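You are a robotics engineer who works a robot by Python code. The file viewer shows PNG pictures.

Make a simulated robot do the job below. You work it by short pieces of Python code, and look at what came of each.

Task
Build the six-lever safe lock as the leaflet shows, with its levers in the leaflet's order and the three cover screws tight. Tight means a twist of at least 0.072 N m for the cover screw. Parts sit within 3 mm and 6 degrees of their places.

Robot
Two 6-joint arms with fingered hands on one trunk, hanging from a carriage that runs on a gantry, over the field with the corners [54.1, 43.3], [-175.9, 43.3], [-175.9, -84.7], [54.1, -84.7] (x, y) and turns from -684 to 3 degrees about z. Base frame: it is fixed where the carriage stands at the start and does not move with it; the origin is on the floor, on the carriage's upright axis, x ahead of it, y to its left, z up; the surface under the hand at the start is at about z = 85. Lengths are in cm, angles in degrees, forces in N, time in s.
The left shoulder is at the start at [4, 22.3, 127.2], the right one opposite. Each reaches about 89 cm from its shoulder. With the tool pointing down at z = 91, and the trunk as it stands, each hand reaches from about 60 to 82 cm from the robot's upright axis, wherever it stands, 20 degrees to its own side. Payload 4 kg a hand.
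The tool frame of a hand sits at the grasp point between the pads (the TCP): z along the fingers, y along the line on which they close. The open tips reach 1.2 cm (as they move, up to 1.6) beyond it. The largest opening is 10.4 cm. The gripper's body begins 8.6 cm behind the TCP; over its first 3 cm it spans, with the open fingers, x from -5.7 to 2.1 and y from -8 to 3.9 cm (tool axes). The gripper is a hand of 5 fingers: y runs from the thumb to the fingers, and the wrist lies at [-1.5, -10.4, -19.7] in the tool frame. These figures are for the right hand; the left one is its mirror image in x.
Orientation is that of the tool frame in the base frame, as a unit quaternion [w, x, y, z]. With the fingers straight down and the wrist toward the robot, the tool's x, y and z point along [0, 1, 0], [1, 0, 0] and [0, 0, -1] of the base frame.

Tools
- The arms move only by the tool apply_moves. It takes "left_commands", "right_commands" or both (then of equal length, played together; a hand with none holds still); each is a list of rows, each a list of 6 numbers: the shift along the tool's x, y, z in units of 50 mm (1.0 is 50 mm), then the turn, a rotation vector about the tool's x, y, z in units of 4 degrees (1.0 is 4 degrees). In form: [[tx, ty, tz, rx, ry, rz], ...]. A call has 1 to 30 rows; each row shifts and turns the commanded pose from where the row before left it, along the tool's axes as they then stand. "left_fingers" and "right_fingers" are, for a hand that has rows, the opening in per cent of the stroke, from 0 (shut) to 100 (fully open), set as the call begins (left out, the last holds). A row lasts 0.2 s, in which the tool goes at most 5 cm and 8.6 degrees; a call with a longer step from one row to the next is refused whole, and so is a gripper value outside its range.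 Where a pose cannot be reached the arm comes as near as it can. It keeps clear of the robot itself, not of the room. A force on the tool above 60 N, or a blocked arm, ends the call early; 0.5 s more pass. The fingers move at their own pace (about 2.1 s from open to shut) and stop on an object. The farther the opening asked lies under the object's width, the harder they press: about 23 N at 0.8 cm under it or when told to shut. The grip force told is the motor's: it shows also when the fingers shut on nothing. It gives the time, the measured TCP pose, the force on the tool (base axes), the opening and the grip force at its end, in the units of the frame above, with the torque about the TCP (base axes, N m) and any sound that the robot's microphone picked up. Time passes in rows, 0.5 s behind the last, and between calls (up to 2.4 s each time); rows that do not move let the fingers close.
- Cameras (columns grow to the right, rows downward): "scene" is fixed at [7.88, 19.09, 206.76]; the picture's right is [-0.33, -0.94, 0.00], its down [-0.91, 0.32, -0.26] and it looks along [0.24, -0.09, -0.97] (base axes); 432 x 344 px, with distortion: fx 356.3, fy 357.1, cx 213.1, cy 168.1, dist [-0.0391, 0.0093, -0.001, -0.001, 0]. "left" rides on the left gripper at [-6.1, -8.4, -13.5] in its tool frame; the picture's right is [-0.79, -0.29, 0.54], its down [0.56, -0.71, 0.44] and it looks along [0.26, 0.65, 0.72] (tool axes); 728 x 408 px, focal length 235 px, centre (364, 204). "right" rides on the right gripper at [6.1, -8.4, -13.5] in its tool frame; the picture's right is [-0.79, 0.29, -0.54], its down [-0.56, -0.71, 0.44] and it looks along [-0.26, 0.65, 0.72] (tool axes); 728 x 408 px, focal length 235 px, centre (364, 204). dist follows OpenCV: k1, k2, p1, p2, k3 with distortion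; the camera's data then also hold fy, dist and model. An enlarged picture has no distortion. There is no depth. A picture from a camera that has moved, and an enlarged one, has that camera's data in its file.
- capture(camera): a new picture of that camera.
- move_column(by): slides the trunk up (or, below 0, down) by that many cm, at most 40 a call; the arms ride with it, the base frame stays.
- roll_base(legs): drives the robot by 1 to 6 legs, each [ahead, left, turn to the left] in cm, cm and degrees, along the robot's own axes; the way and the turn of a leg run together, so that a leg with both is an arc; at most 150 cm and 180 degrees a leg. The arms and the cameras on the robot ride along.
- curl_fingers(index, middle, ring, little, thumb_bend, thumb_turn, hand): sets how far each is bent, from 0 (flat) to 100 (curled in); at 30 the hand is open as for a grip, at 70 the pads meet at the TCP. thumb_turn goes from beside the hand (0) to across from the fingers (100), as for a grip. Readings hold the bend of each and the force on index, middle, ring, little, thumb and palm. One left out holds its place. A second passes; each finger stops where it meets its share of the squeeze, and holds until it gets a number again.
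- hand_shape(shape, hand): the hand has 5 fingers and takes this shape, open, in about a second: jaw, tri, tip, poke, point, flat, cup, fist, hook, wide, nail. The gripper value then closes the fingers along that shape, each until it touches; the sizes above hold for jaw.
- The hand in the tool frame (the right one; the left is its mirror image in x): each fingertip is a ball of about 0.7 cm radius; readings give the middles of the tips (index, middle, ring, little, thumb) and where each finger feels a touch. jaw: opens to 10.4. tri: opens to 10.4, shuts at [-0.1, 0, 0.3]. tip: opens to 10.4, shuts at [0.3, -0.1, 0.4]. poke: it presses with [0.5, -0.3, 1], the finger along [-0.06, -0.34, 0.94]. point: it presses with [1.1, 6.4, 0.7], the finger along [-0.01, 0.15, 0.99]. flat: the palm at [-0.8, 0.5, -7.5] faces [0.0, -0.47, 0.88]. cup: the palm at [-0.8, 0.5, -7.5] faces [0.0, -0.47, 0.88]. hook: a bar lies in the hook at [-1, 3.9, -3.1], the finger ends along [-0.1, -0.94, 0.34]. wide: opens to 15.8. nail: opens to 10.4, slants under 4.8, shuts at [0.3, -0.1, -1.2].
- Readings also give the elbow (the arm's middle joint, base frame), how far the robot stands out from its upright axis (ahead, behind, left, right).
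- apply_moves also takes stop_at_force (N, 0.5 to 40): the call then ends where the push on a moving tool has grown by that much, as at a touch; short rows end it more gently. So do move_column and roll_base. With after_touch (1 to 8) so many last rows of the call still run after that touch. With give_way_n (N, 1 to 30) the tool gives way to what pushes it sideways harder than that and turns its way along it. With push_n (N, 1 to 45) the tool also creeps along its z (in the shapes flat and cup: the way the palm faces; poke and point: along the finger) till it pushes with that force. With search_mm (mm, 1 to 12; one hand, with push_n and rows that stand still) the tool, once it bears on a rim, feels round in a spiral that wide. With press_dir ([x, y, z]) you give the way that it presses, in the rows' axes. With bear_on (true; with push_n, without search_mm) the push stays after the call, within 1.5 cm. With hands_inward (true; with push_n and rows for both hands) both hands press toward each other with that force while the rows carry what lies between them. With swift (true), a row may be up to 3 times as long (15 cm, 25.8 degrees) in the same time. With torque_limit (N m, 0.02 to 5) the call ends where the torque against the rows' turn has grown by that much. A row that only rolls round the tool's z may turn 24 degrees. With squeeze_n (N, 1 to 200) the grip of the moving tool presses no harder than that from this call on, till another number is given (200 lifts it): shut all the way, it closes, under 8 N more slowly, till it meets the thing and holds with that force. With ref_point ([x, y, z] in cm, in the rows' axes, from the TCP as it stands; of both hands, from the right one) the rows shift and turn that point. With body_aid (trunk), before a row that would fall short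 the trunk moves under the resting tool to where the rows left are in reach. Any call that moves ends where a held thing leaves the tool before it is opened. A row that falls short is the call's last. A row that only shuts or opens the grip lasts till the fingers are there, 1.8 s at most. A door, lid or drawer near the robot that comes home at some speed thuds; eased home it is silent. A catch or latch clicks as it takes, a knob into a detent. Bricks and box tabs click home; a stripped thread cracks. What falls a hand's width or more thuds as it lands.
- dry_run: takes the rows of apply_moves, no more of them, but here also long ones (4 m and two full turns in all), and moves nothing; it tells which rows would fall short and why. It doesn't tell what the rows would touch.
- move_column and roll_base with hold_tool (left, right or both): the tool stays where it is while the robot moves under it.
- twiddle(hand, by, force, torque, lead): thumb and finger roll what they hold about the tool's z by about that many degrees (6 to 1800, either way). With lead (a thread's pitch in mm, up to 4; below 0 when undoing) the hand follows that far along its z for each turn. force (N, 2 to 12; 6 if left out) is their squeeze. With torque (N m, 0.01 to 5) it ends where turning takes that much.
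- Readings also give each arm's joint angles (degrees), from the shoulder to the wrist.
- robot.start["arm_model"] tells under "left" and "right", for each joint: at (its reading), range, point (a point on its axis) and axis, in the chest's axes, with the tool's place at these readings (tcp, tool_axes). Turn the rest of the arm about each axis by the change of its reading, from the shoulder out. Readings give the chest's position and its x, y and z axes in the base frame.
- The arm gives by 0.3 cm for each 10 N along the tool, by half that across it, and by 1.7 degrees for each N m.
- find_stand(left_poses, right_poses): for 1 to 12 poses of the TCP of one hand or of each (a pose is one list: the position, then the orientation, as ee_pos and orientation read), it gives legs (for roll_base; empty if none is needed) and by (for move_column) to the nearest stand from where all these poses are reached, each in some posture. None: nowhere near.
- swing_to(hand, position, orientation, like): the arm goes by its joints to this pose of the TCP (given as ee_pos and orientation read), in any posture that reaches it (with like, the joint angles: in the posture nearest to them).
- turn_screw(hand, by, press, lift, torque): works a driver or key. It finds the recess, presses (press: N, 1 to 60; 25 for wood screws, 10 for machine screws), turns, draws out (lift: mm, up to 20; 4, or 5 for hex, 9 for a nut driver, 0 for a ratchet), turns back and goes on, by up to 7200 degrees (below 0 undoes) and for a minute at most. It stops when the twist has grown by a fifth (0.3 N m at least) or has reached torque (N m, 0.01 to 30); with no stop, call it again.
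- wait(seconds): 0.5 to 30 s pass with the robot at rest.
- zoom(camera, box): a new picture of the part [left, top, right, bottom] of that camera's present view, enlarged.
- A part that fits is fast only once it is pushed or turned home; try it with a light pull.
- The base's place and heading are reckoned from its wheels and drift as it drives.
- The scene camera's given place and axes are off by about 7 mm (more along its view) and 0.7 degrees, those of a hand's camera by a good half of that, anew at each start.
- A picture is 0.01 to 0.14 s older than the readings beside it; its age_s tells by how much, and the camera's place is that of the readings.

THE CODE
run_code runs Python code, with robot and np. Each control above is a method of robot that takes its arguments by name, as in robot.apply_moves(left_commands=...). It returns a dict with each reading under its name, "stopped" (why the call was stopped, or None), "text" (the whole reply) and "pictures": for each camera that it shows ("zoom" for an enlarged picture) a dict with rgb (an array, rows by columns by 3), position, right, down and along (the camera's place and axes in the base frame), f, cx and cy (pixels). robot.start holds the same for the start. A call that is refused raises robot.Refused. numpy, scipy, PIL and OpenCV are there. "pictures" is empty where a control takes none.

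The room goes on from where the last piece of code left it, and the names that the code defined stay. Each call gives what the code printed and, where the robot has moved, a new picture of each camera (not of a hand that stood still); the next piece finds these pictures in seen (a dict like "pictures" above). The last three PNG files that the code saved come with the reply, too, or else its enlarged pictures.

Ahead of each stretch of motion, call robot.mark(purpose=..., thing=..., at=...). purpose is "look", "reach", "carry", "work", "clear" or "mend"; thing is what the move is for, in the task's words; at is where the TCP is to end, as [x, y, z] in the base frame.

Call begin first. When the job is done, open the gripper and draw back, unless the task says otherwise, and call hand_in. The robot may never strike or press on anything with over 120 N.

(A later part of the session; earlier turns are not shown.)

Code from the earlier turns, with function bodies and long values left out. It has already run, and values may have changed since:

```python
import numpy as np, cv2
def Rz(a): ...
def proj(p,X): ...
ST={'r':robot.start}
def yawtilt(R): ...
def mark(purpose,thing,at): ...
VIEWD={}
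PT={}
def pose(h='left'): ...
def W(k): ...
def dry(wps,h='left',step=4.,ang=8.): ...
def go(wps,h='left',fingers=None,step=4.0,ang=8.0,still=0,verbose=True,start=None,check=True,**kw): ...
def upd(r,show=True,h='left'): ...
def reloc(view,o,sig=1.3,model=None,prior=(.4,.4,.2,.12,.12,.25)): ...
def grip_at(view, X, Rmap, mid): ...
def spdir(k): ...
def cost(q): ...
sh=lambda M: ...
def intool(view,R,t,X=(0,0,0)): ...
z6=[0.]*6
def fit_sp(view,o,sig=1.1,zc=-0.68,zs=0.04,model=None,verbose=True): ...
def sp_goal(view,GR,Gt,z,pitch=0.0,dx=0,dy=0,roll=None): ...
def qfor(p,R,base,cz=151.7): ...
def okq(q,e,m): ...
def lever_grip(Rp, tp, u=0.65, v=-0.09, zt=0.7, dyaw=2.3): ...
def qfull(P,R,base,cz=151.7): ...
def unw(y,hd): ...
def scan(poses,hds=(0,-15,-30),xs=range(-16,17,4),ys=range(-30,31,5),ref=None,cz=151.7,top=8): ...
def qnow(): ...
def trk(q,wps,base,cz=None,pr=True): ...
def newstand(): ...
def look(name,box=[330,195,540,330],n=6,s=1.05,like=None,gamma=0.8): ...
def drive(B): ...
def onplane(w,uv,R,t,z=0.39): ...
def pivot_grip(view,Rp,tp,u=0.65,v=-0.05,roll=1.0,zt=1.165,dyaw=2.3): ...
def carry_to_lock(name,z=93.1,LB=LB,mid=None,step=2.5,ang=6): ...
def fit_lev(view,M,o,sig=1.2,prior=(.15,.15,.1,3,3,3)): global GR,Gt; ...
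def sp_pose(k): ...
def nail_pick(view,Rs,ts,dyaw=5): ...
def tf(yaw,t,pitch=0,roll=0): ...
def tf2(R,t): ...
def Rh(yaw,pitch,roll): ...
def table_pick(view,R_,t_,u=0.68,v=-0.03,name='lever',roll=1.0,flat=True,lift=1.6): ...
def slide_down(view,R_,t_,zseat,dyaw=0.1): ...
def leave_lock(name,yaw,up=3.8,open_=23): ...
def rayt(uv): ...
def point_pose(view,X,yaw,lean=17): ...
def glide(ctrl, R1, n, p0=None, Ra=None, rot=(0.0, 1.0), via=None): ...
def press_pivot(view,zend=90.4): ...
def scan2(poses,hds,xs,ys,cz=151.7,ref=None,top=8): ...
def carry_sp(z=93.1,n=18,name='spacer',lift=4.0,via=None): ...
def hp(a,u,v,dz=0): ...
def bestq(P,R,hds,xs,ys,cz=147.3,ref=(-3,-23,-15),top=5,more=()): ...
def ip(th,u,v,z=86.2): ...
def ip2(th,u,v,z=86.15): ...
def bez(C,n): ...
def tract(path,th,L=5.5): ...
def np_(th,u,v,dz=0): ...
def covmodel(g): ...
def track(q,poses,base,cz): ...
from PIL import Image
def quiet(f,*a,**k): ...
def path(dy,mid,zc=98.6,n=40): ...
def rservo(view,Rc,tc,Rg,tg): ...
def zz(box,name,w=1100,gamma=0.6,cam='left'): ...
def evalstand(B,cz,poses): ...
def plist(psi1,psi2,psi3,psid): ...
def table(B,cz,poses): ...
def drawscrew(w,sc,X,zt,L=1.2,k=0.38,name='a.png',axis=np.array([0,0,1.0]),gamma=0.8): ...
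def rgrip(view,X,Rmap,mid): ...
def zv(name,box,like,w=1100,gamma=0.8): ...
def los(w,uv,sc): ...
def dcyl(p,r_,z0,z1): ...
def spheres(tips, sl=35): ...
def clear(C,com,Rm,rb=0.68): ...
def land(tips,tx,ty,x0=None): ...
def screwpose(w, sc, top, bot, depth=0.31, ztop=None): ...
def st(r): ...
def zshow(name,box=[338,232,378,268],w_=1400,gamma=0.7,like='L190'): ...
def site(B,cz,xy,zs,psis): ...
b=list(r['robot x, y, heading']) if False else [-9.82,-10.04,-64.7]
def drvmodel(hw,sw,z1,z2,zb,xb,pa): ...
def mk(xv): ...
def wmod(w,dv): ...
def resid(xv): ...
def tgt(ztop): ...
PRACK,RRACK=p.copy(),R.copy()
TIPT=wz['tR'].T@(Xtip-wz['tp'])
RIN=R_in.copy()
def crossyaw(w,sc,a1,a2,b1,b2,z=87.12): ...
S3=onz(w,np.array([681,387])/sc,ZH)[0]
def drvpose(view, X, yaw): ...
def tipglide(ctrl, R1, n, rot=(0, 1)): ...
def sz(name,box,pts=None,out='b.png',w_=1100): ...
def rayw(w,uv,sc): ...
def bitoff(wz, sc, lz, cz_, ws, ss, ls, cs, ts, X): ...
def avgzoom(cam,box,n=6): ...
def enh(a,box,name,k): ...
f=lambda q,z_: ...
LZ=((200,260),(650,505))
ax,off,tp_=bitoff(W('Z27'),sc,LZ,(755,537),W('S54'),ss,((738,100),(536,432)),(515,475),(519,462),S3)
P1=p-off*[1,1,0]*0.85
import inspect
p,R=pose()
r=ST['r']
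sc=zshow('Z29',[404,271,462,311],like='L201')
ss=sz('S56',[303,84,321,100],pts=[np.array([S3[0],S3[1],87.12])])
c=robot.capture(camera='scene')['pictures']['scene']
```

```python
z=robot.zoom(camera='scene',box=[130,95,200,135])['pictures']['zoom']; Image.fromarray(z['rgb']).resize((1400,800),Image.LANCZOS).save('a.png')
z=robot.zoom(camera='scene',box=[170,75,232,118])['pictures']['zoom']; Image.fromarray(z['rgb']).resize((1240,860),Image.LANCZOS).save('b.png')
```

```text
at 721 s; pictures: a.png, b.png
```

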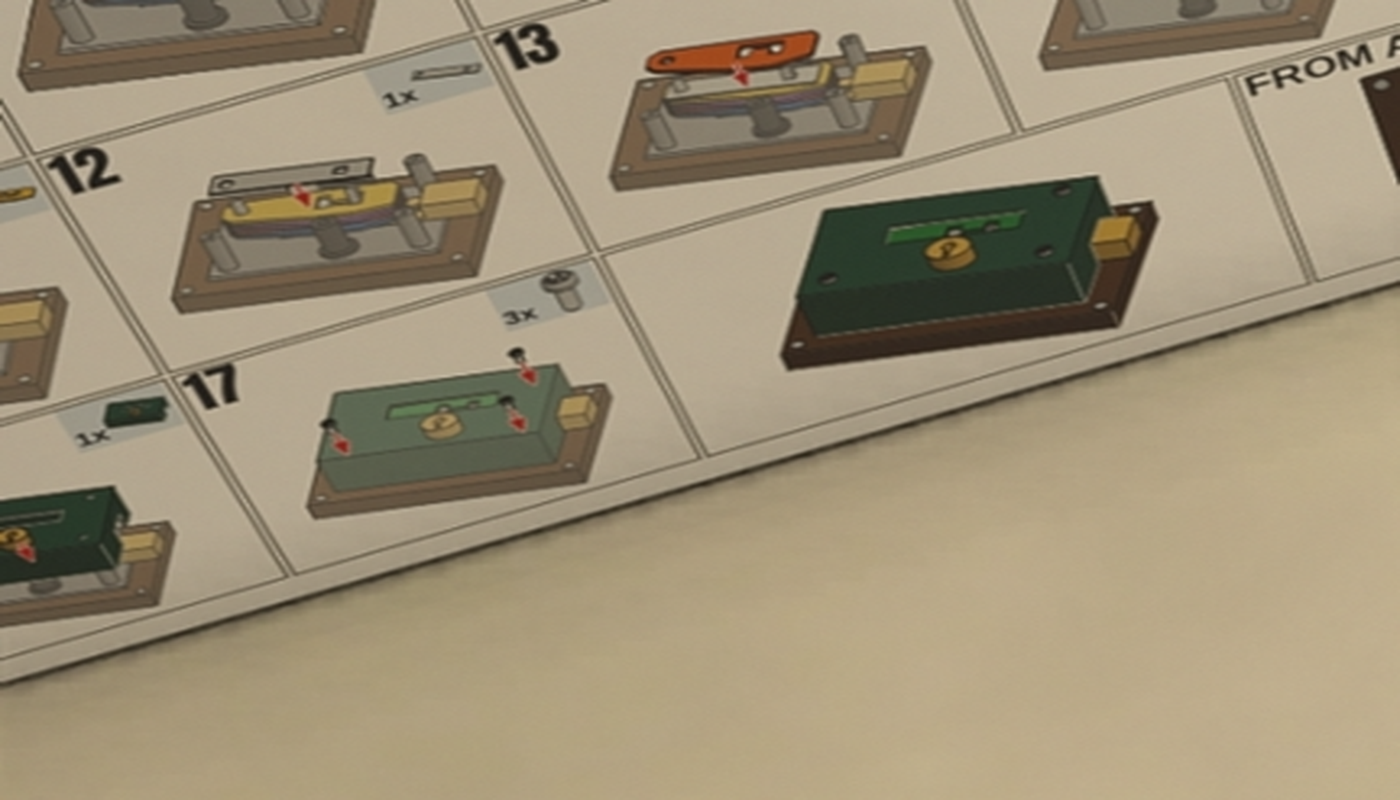

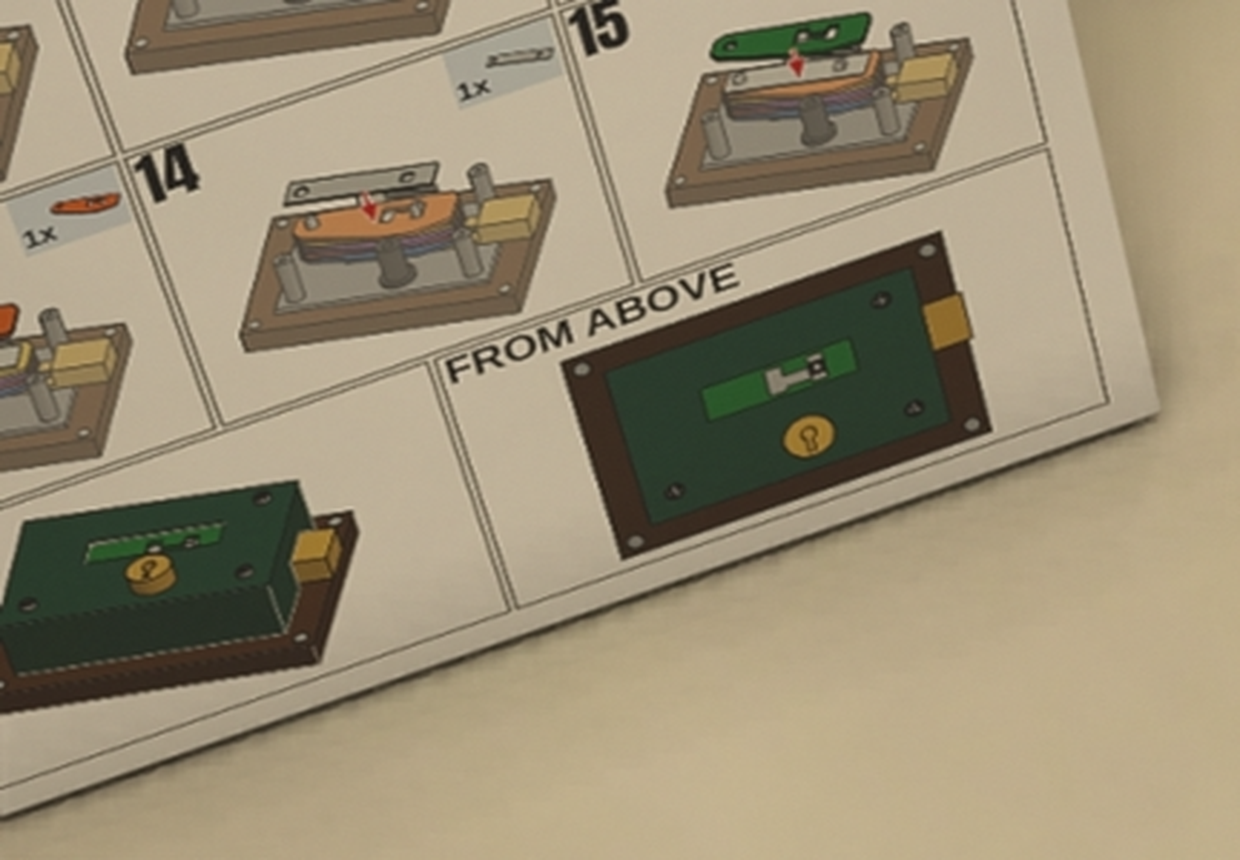

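```python
p,R=pose(); mark('work','screw',[51.85,-35.8,102.5])
d=R.T@np.array([0.06,0.05,0])/5/2
rows=[[d[0],d[1],0,0,0,0]]*2+[z6]*7
r=upd(robot.apply_moves(left_commands=rows,push_n=4.5)); print(r['text'][:900]); st(r)
sc=zshow('Z30',[404,271,462,311],like='L201'); ss=sz('S57',[303,84,321,100],pts=[np.array([S3[0],S3[1],87.12])])
```

```text
t=723.3 stop=None pos=[51.88, -35.83, 102.7] ypr=[ 1.6  0.2 -1.6] F=[-0.25, -0.01, 1.33] open=3.41 grip=22.9
  | left_touch: [[-0.75, 2.17, 0.4], [0.92, 2.12, 0.39], -, -, [0.06, -2.04, 0.29]]
  | stops so far: 1
clock: 723.3
left_ee_pos: [51.88, -35.83, 102.7]
left_orientation: [0.009, 0.697, 0.717, -0.011]
left_ft_force: [0.1, -0.7, 1.8]
left_mean force: [-0.25, -0.01, 1.33]
left_wrist_torque: [-0.03, 0.05, -0.03]
left_opening: 3.41
left_grip_force: 22.9
left_shape: tri
left_bend: [56.0, 56.0, 100.0, 100.0, 57.0, 100.0]
left_finger forces: [11.3, 9.8, 0.1, 0.0, 21.1, 0.0]
left_fingertips: [[-0.8, 2.64, 0.41], [1.05, 2.58, 0.47], [2.69, -0.34, -6.63], [4.34, -0.73, -7.09], [0.05, -2.5, 0.29]]
left_touch: [[-0.75, 2.17, 0.4], [0.92, 2.12, 0.39], -, -, [0.06, -2.04, 0.29]]
left_joint angles: [10.8, 10.6, 0.0, 68.6, -24.8, -64.3, 74.5]
left_elbow: [21.66, -10.18, 127.38]
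right_ee_pos: [-21.75, -63.93, 126.67]
right_orientation: [0.061, 0.977, -0.043, -0.197]
right_ft_force: [-0.1, 0.2, -0.6]
right_mean force: [0.12, 0.14, 0.28]
right_wrist_torque: [-0.04, 0.01, 0.01]
right_opening: 10.36
right_grip
[[-0.8, 2.64, 0.41], [1.05, 2.58, 0.47]] [0.05, -2.5, 0.29] [11.3, 9.8, 0.1, 0.0, 21.1, 0.0] [[-0.75, 2.17, 0.4], [0.92, 2.12, 0.39], None, None, [0.06, -2.04, 0.29]] [56.0, 56.0, 100.0, 100.0, 57.0, 100.0]
at 723 s; pictures: scene, a.png, b.png
```

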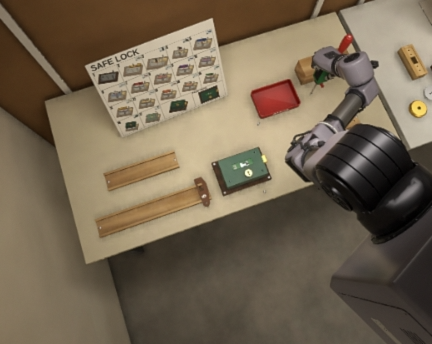

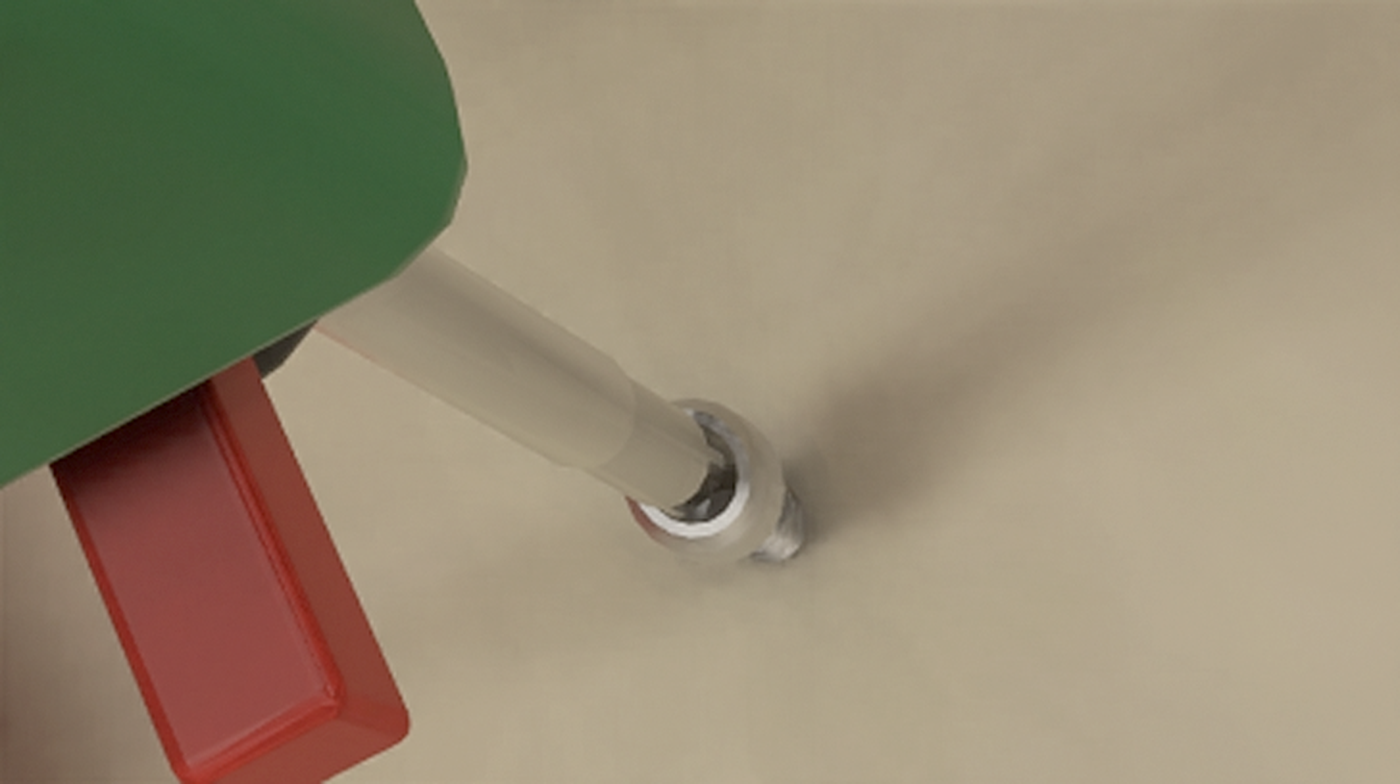

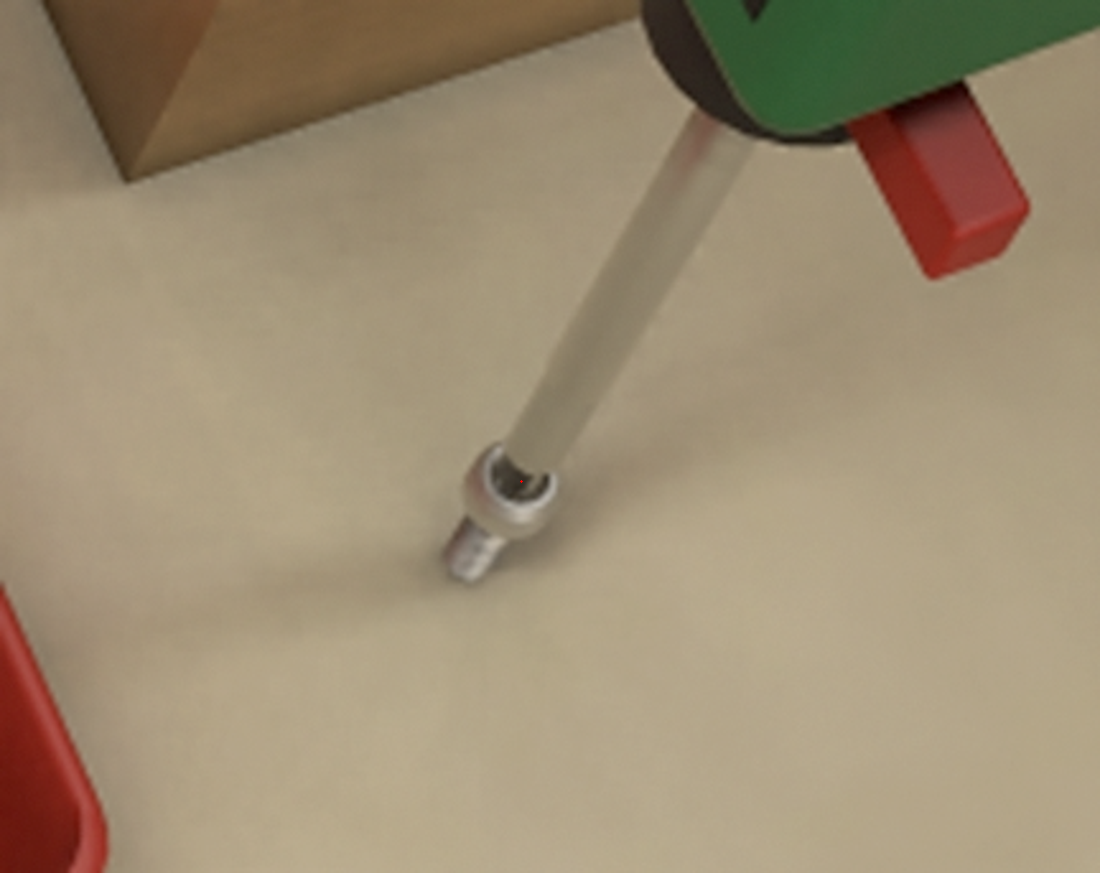

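```python
r=upd(robot.apply_moves(left_commands=[z6]*6,push_n=3.2)); print(r.get('left_mean force'),r['left_ft_force'],[k for k in r if 'sound' in k or 'heard' in k]); st(r)
sc=zshow('Z31',[404,271,462,311],like='L201'); ss=sz('S58',[303,84,321,100],pts=[np.array([S3[0],S3[1],87.12])])
```

```text
t=724.7 stop=None pos=[51.84, -35.81, 102.71] ypr=[ 1.6  0.2 -1.6] F=[0.15, 0.0, 0.18] open=3.41 grip=22.8
  | left_touch: [[-0.78, 2.23, 0.39], [1.02, 2.1, 0.41], -, -, [0.03, -2.03, 0.24]]
  | stops so far: 1
[0.15, 0.0, 0.18] [0.4, -0.2, -0.1] []
[[-0.8, 2.64, 0.41], [1.05, 2.58, 0.47]] [0.05, -2.5, 0.29] [11.1, 9.9, 0.1, 0.0, 20.8, 0.0] [[-0.78, 2.23, 0.39], [1.02, 2.1, 0.41], None, None, [0.03, -2.03, 0.24]] [56.0, 56.0, 100.0, 100.0, 57.0, 100.0]
at 725 s; pictures: scene, a.png, b.png
```

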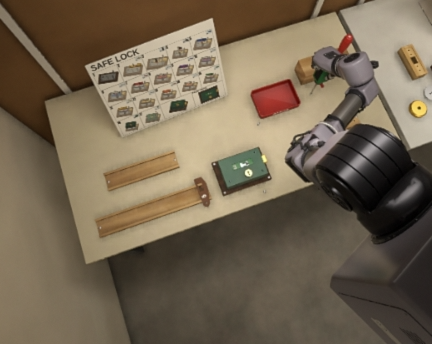

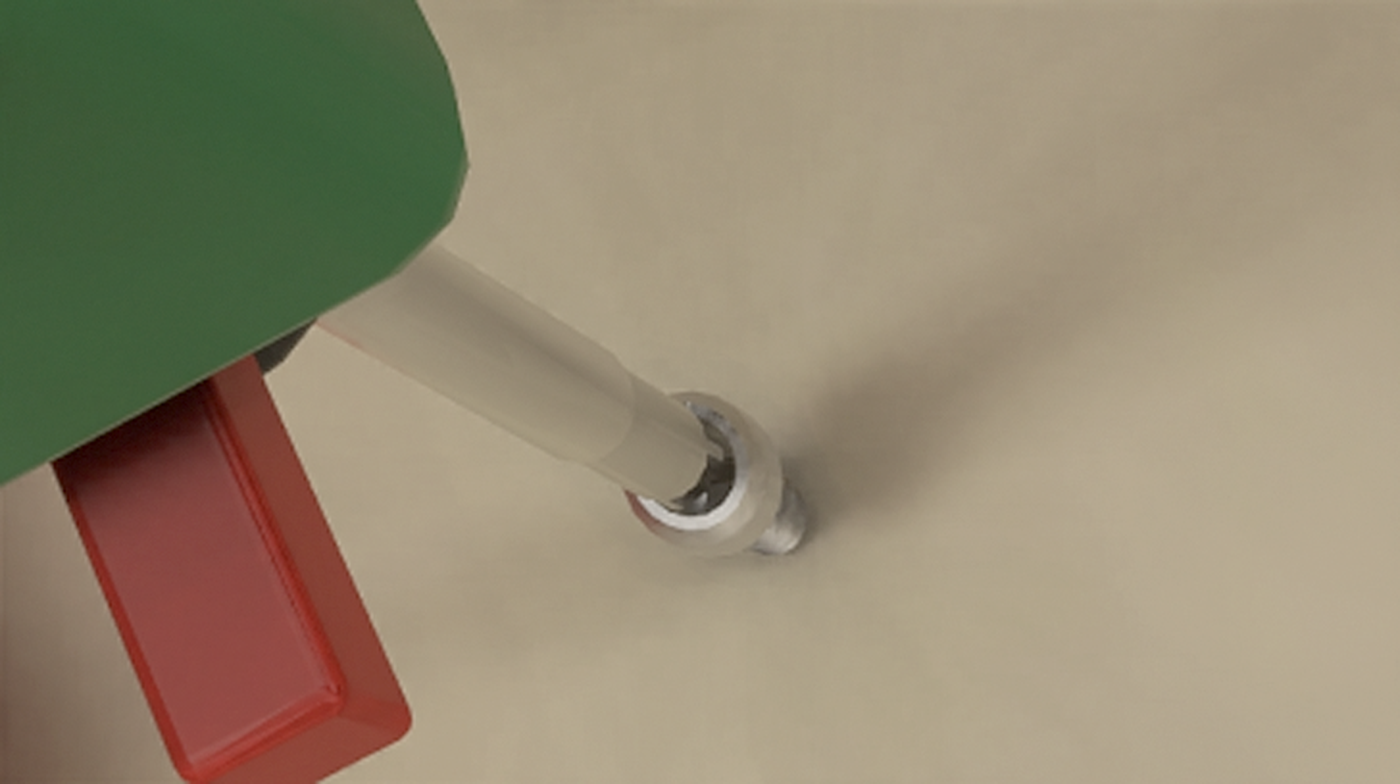

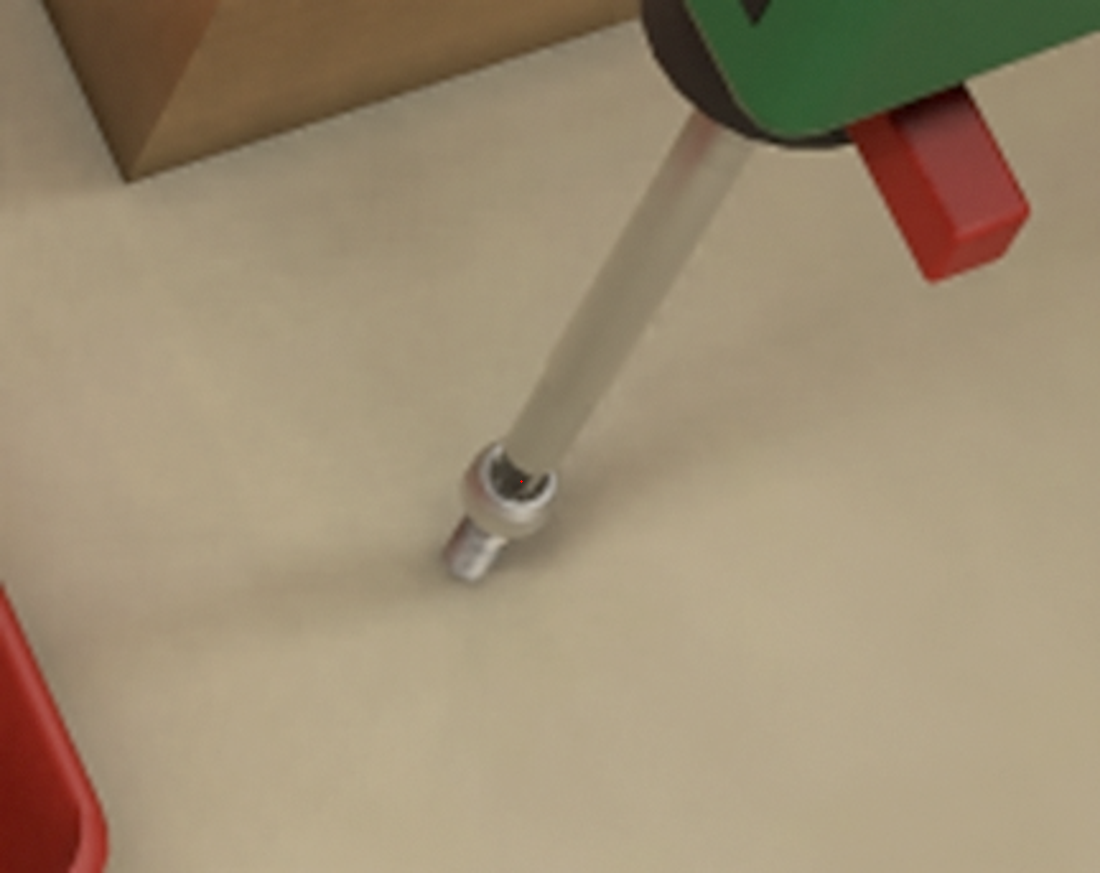

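```python
r=upd(robot.apply_moves(left_commands=[z6]*7,push_n=7.5)); print(r.get('left_mean force'),r['left_ft_force'],[k for k in r if 'sound' in k or 'heard' in k]); st(r)
sc=zshow('Z32',[404,271,462,311],like='L201'); ss=sz('S59',[303,84,321,100],pts=[np.array([S3[0],S3[1],87.12])])
```

```text
t=726.3 stop=None pos=[51.96, -35.94, 102.62] ypr=[ 1.6  0.1 -1.7] F=[-0.12, 0.14, 3.27] open=3.39 grip=23.1
  | left_touch: [[-0.75, 2.23, 0.35], [1.0, 2.12, 0.48], -, -, [-0.03, -2.1, 0.31]]
  | stops so far: 1
[-0.12, 0.14, 3.27] [-0.9, -0.2, 2.7] []
[[-0.8, 2.64, 0.41], [1.05, 2.58, 0.47]] [0.05, -2.5, 0.29] [11.3, 10.2, 0.0, 0.0, 21.6, 0.1] [[-0.75, 2.23, 0.35], [1.0, 2.12, 0.48], None, None, [-0.03, -2.1, 0.31]] [56.0, 56.0, 100.0, 100.0, 57.0, 100.0]
at 727 s; pictures: scene, a.png, b.png
```

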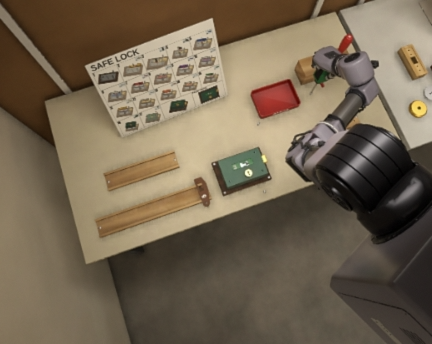

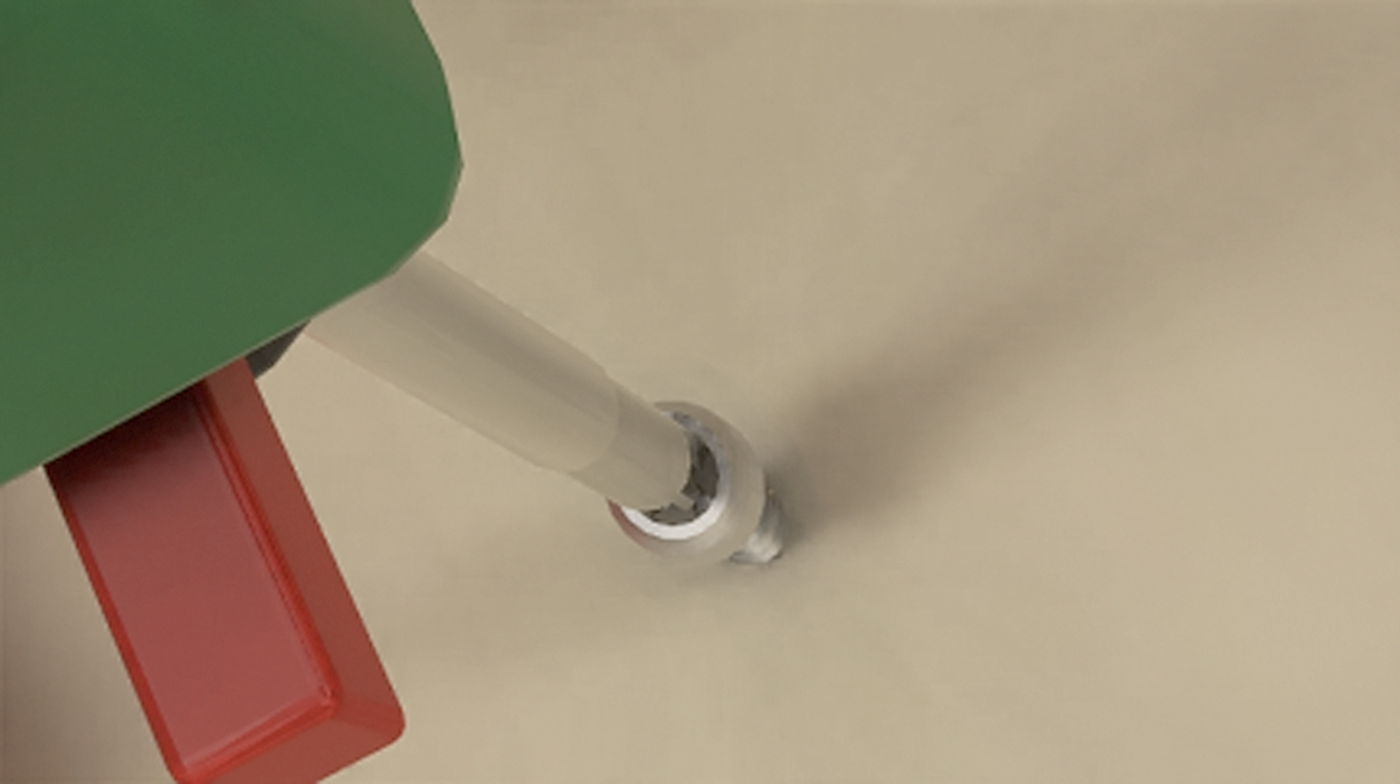

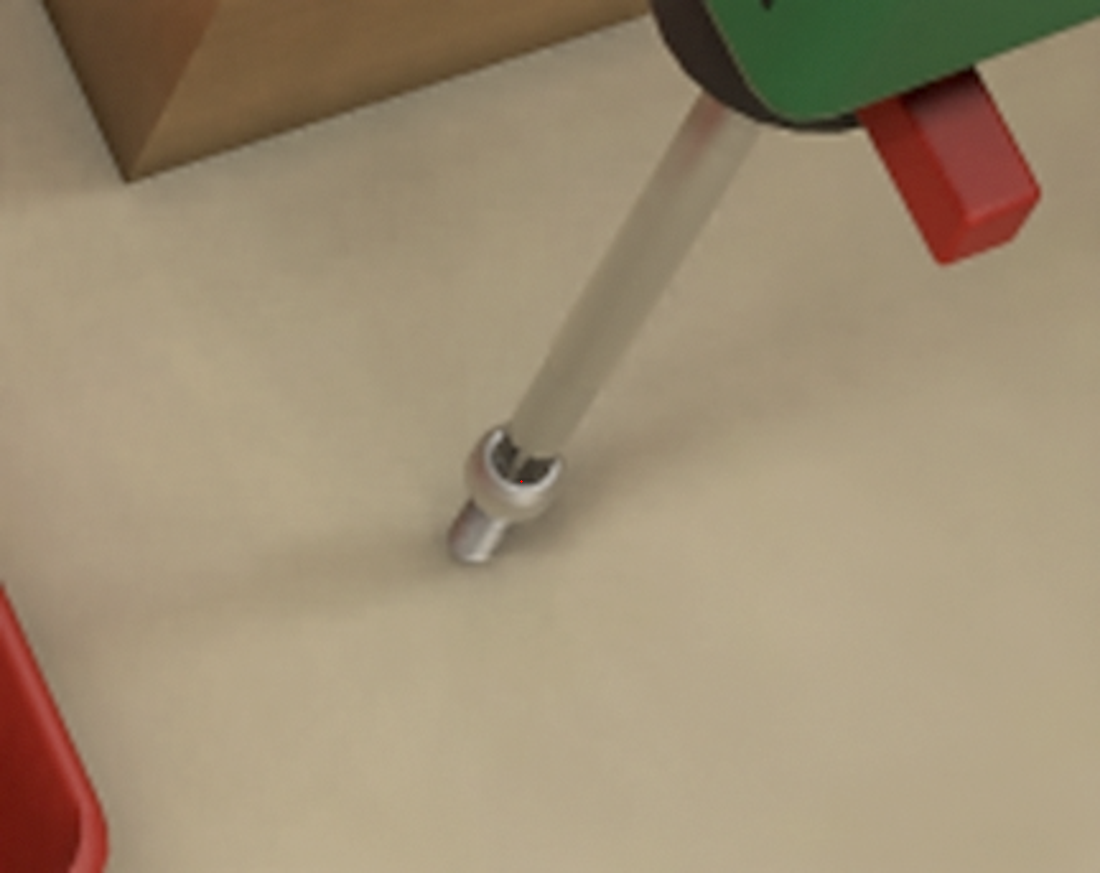

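```python
p,R=pose(); print(p); mark('carry','screw',[p[0],p[1],103.6])
pm=np.array(ST['r']['left_ee_pos'])
r=go([(np.array([p[0],p[1],103.5]),R,0.18)],still=1); st(r)
sc=zshow('Z33',[404,271,462,311],like='L201'); ss=sz('S60',[303,84,321,100],pts=[np.array([S3[0],S3[1],87.12])])
```

```text
[ 52.075 -35.852 102.735]
t=730.9 stop=None pos=[51.78, -35.69, 102.95] ypr=[ 1.6  0.2 -1.6] F=[0.0, 0.0, -3.8] open=3.37 grip=22.8
  | left_touch: [[-0.76, 2.17, 0.43], [0.94, 2.09, 0.5], -, -, [0.03, -2.03, 0.27]]
  | stops so far: 1
[[-0.8, 2.64, 0.41], [1.05, 2.58, 0.47]] [-0.06, -2.52, 0.4] [11.0, 10.0, 0.1, 0.1, 21.0, 0.0] [[-0.76, 2.17, 0.43], [0.94, 2.09, 0.5], None, None, [0.03, -2.03, 0.27]] [56.0, 56.0, 100.0, 100.0, 57.0, 100.0]
at 731 s; pictures: scene, left, a.png, b.png
```

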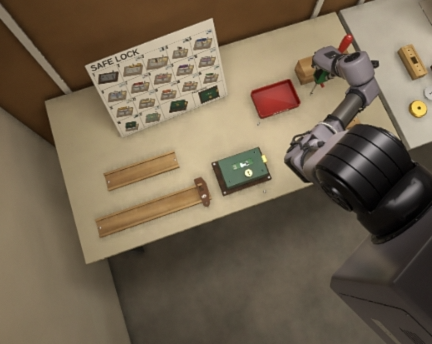

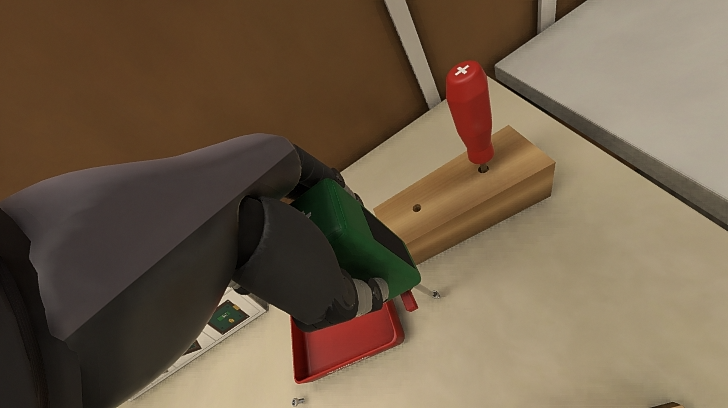

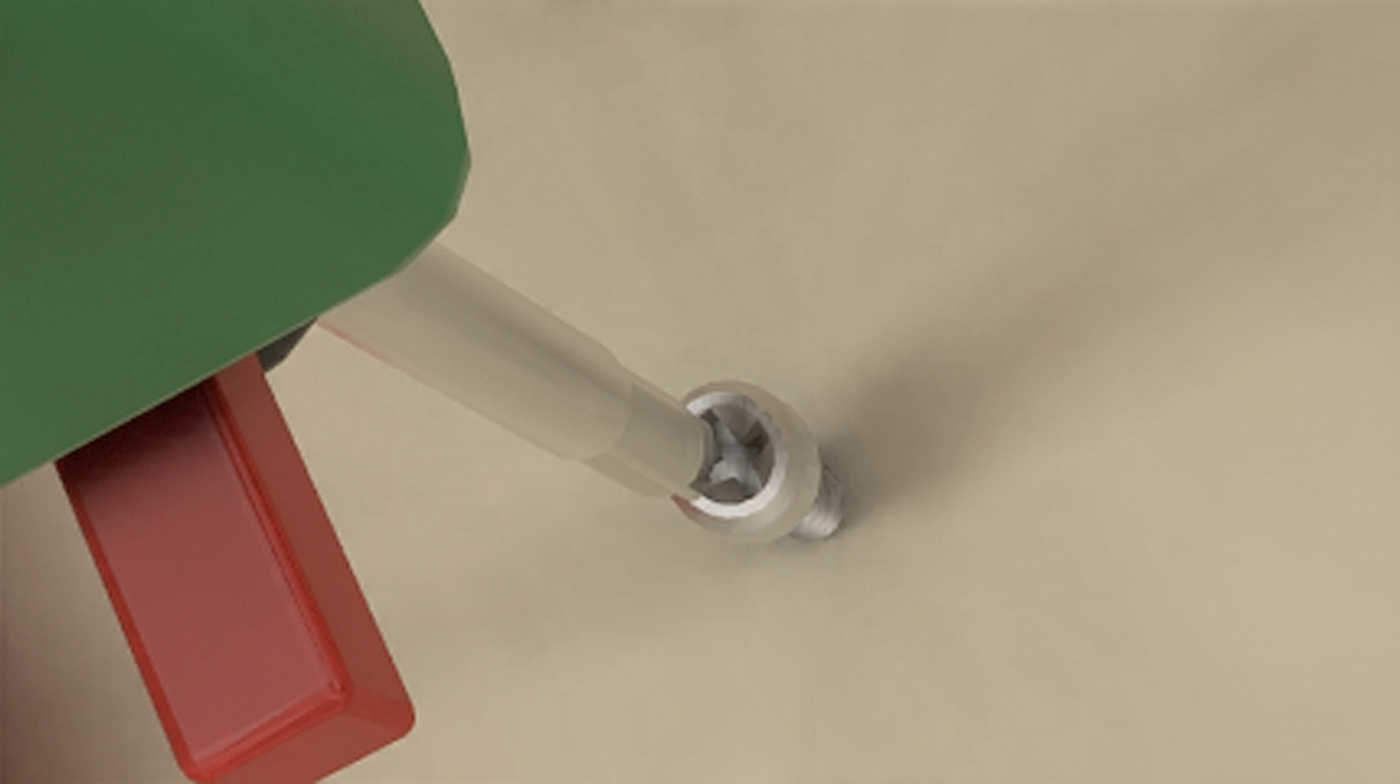

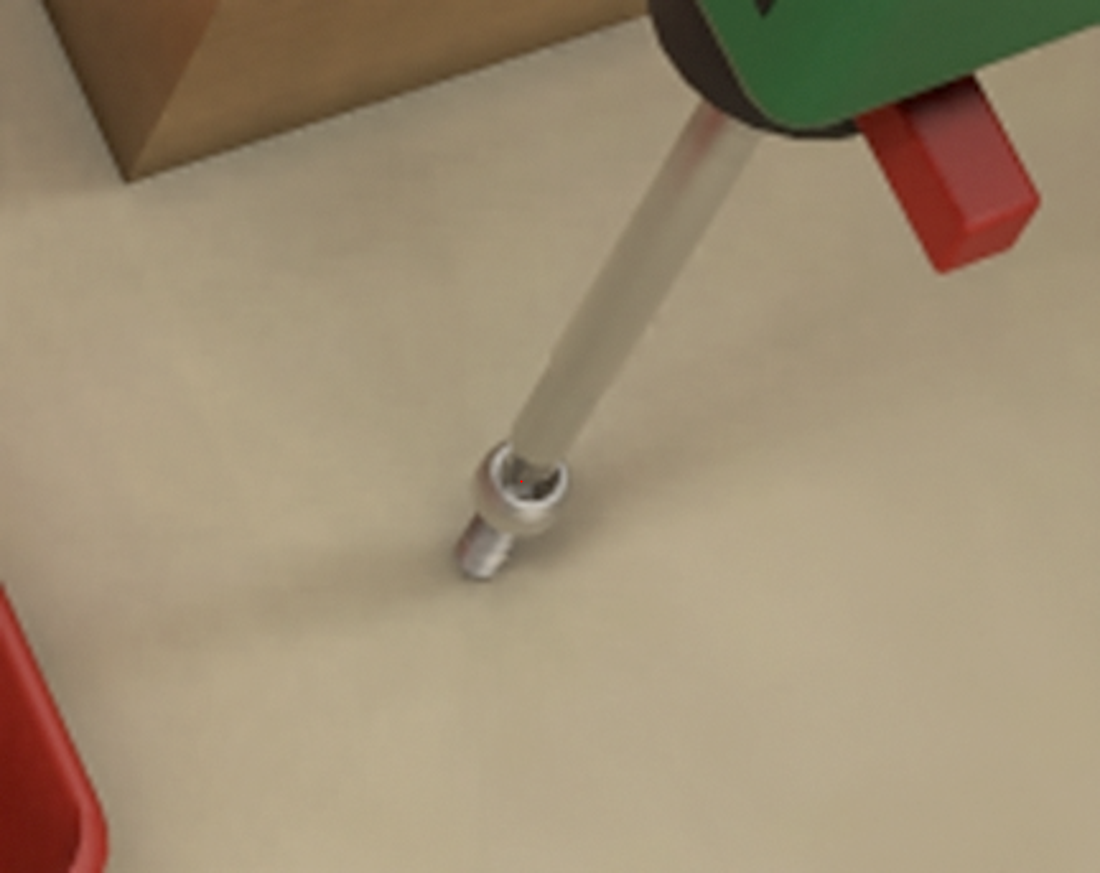

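```python
p,R=pose(); print(p,yawtilt(R),ST['r']['left_ee_pos'], p+R@TIPT)
print(PRACK,yawtilt(RRACK)); print(VIEWD['L201'])
Pr,Rr=drvpose('L201',np.array([*PT['rkhG'][:2],93.1]),0.5); print(Pr,yawtilt(Rr),Pr+Rr@TIPT, PT['rkhG'])
wps=tipglide([p+R@TIPT+[0,0,7.5],Pr+Rr@TIPT+[-2.5,1.2,2.5],Pr+Rr@TIPT],Rr,14)
for w in wps: print((w[0]+w[1]@TIPT).round(2))
trk(qnow(),wps+[(Pr+[0,0,-7],Rr)],b)
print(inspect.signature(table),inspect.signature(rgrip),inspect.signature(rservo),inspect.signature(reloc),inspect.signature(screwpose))
```

```text
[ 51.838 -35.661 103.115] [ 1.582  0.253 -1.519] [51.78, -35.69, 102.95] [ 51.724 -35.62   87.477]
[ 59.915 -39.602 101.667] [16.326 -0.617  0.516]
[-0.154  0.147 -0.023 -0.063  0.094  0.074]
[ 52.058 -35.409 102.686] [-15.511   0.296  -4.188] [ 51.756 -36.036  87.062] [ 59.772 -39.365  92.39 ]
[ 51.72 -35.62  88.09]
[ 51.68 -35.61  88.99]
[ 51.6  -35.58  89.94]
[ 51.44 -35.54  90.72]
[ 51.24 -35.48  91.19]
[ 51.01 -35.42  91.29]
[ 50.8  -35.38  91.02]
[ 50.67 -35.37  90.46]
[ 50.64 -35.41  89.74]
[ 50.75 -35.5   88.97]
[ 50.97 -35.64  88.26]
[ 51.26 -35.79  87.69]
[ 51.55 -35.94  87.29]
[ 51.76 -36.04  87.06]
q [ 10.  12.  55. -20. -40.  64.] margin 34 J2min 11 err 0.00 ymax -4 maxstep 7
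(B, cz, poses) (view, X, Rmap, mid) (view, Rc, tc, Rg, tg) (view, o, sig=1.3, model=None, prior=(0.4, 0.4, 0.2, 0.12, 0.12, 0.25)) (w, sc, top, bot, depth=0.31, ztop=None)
at 731 s; pictures: none, as the robot has not moved
```

```python
print(RIN, TIPT, Rz(10))
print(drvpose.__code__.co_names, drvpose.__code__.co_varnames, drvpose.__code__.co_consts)
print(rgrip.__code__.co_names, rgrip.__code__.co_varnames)
X=np.array([59.77,-39.36,93.1])
a,c_=drvpose('L201',X,0.5); print(a,yawtilt(c_))
import dis; dis.dis(rgrip)
```

```text
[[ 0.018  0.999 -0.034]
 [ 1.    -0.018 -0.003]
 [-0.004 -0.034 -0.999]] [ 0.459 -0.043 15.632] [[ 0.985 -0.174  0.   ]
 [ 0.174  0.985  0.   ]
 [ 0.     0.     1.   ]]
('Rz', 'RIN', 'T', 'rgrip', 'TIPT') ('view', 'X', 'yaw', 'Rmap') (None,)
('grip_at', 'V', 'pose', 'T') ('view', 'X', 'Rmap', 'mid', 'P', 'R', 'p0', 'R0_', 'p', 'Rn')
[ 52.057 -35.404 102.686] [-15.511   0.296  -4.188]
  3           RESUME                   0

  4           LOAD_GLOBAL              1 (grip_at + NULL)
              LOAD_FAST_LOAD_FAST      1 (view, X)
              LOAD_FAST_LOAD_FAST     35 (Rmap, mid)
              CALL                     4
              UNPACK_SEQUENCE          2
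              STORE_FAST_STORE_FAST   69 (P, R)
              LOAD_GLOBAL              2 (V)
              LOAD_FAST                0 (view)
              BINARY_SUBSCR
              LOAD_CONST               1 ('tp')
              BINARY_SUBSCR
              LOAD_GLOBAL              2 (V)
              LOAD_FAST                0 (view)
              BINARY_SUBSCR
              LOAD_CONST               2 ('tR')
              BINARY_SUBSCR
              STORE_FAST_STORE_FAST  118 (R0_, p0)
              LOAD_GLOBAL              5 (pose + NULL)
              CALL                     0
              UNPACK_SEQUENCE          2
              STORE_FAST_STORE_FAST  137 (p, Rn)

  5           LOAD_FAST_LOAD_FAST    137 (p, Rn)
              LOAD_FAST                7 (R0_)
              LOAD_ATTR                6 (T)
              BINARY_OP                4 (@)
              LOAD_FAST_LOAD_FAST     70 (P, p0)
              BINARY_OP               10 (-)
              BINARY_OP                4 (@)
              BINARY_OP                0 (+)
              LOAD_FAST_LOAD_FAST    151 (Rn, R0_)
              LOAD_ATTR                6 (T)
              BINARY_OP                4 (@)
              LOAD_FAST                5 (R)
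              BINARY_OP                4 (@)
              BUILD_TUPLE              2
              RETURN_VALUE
at 731 s; pictures: none, as the robot has not moved
```

```python
def drvabs(view,X,yaw): return grip_at(view,np.array(X,float),Rz(yaw)@RIN.T,TIPT)
Pr,Rr=drvabs('L201',[*PT['rkhG'][:2],93.1],0.5); print(Pr,yawtilt(Rr),Pr+Rr@TIPT)
a,c_=drvabs('L201',[*S3[:2],86.81],2.5); print('check on screw',a,yawtilt(c_))
p,R=pose()
wps=tipglide([p+R@TIPT+[0,0,8.5],Pr+Rr@TIPT+[-3.5,1.5,2.5],Pr+Rr@TIPT],Rr,14)
for w in wps: print((w[0]+w[1]@TIPT).round(2))
trk(qnow(),wps+[(Pr+[0,0,-7],Rr)],b)
print(dry(wps)['text'][:300])
```

```text
[ 60.023 -39.441 108.762] [-0.593  0.1   -1.876] [ 59.952 -39.494  93.123]
check on screw [ 51.898 -35.747 102.463] [ 1.407  0.098 -1.879]
[ 51.74 -35.63  88.19]
[ 51.81 -35.66  89.29]
[ 51.99 -35.75  90.58]
[ 52.35 -35.93  91.87]
[ 52.9  -36.2   93.01]
[ 53.63 -36.56  93.87]
[ 54.53 -36.99  94.43]
[ 55.52 -37.47  94.66]
[ 56.54 -37.95  94.63]
[ 57.53 -38.41  94.39]
[ 58.4  -38.81  94.04]
[ 59.12 -39.13  93.66]
[ 59.65 -39.36  93.33]
[ 59.95 -39.49  93.12]
q [ 29.  14.  38. -24. -49.  73.] margin 34 J2min 11 err 0.00 ymax -4 maxstep 8
every row is in reach
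left fingertips at the last pose, as now bent (base frame): [[62.7, -40.3, 108.3], [62.7, -38.5, 108.2], [59.7, -36.5, 115.2], [59.4, -34.9, 115.6], [57.6, -39.6, 108.4]]
at 731 s; pictures: scene
```

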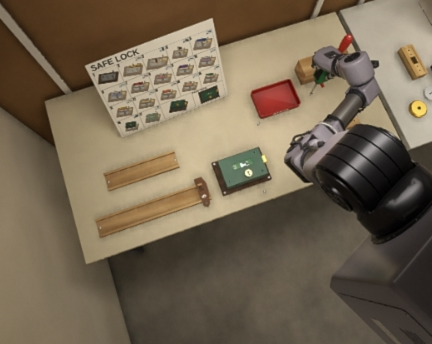

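```python
mark('carry','electric driver',[60.0,-39.45,101.7])
r=go(wps,ang=8.5,still=1); st(r)
sc=zshow('Z34',[404,271,462,311],like='L201'); 
q_=proj(W('S60'),[PT['rkhG']]); 
ss=sz('S61',[308,54,332,78],pts=[PT['rkhG']]); print(proj(W('Z34'),[PT['rkhG']])*sc)
```

```text
t=734.3 stop=None pos=[60.03, -39.43, 108.7] ypr=[-0.3  0.2 -2.2] F=[0.3, -0.2, -3.2] open=3.31 grip=22.6
  | left_touch: [[-0.8, 2.03, 0.39], [0.94, 2.07, 0.42], -, -, [0.01, -2.1, 0.26]]
  | stops so far: 1
[[-0.8, 2.64, 0.41], [1.05, 2.58, 0.47]] [0.01, -2.32, 0.26] [10.2, 10.0, 0.4, 0.1, 20.2, 0.0] [[-0.8, 2.03, 0.39], [0.94, 2.07, 0.42], None, None, [0.01, -2.1, 0.26]] [56.0, 55.0, 100.0, 100.0, 57.0, 100.0]
[[679.035 502.075]]
at 734 s; pictures: scene, left, a.png, b.png
```

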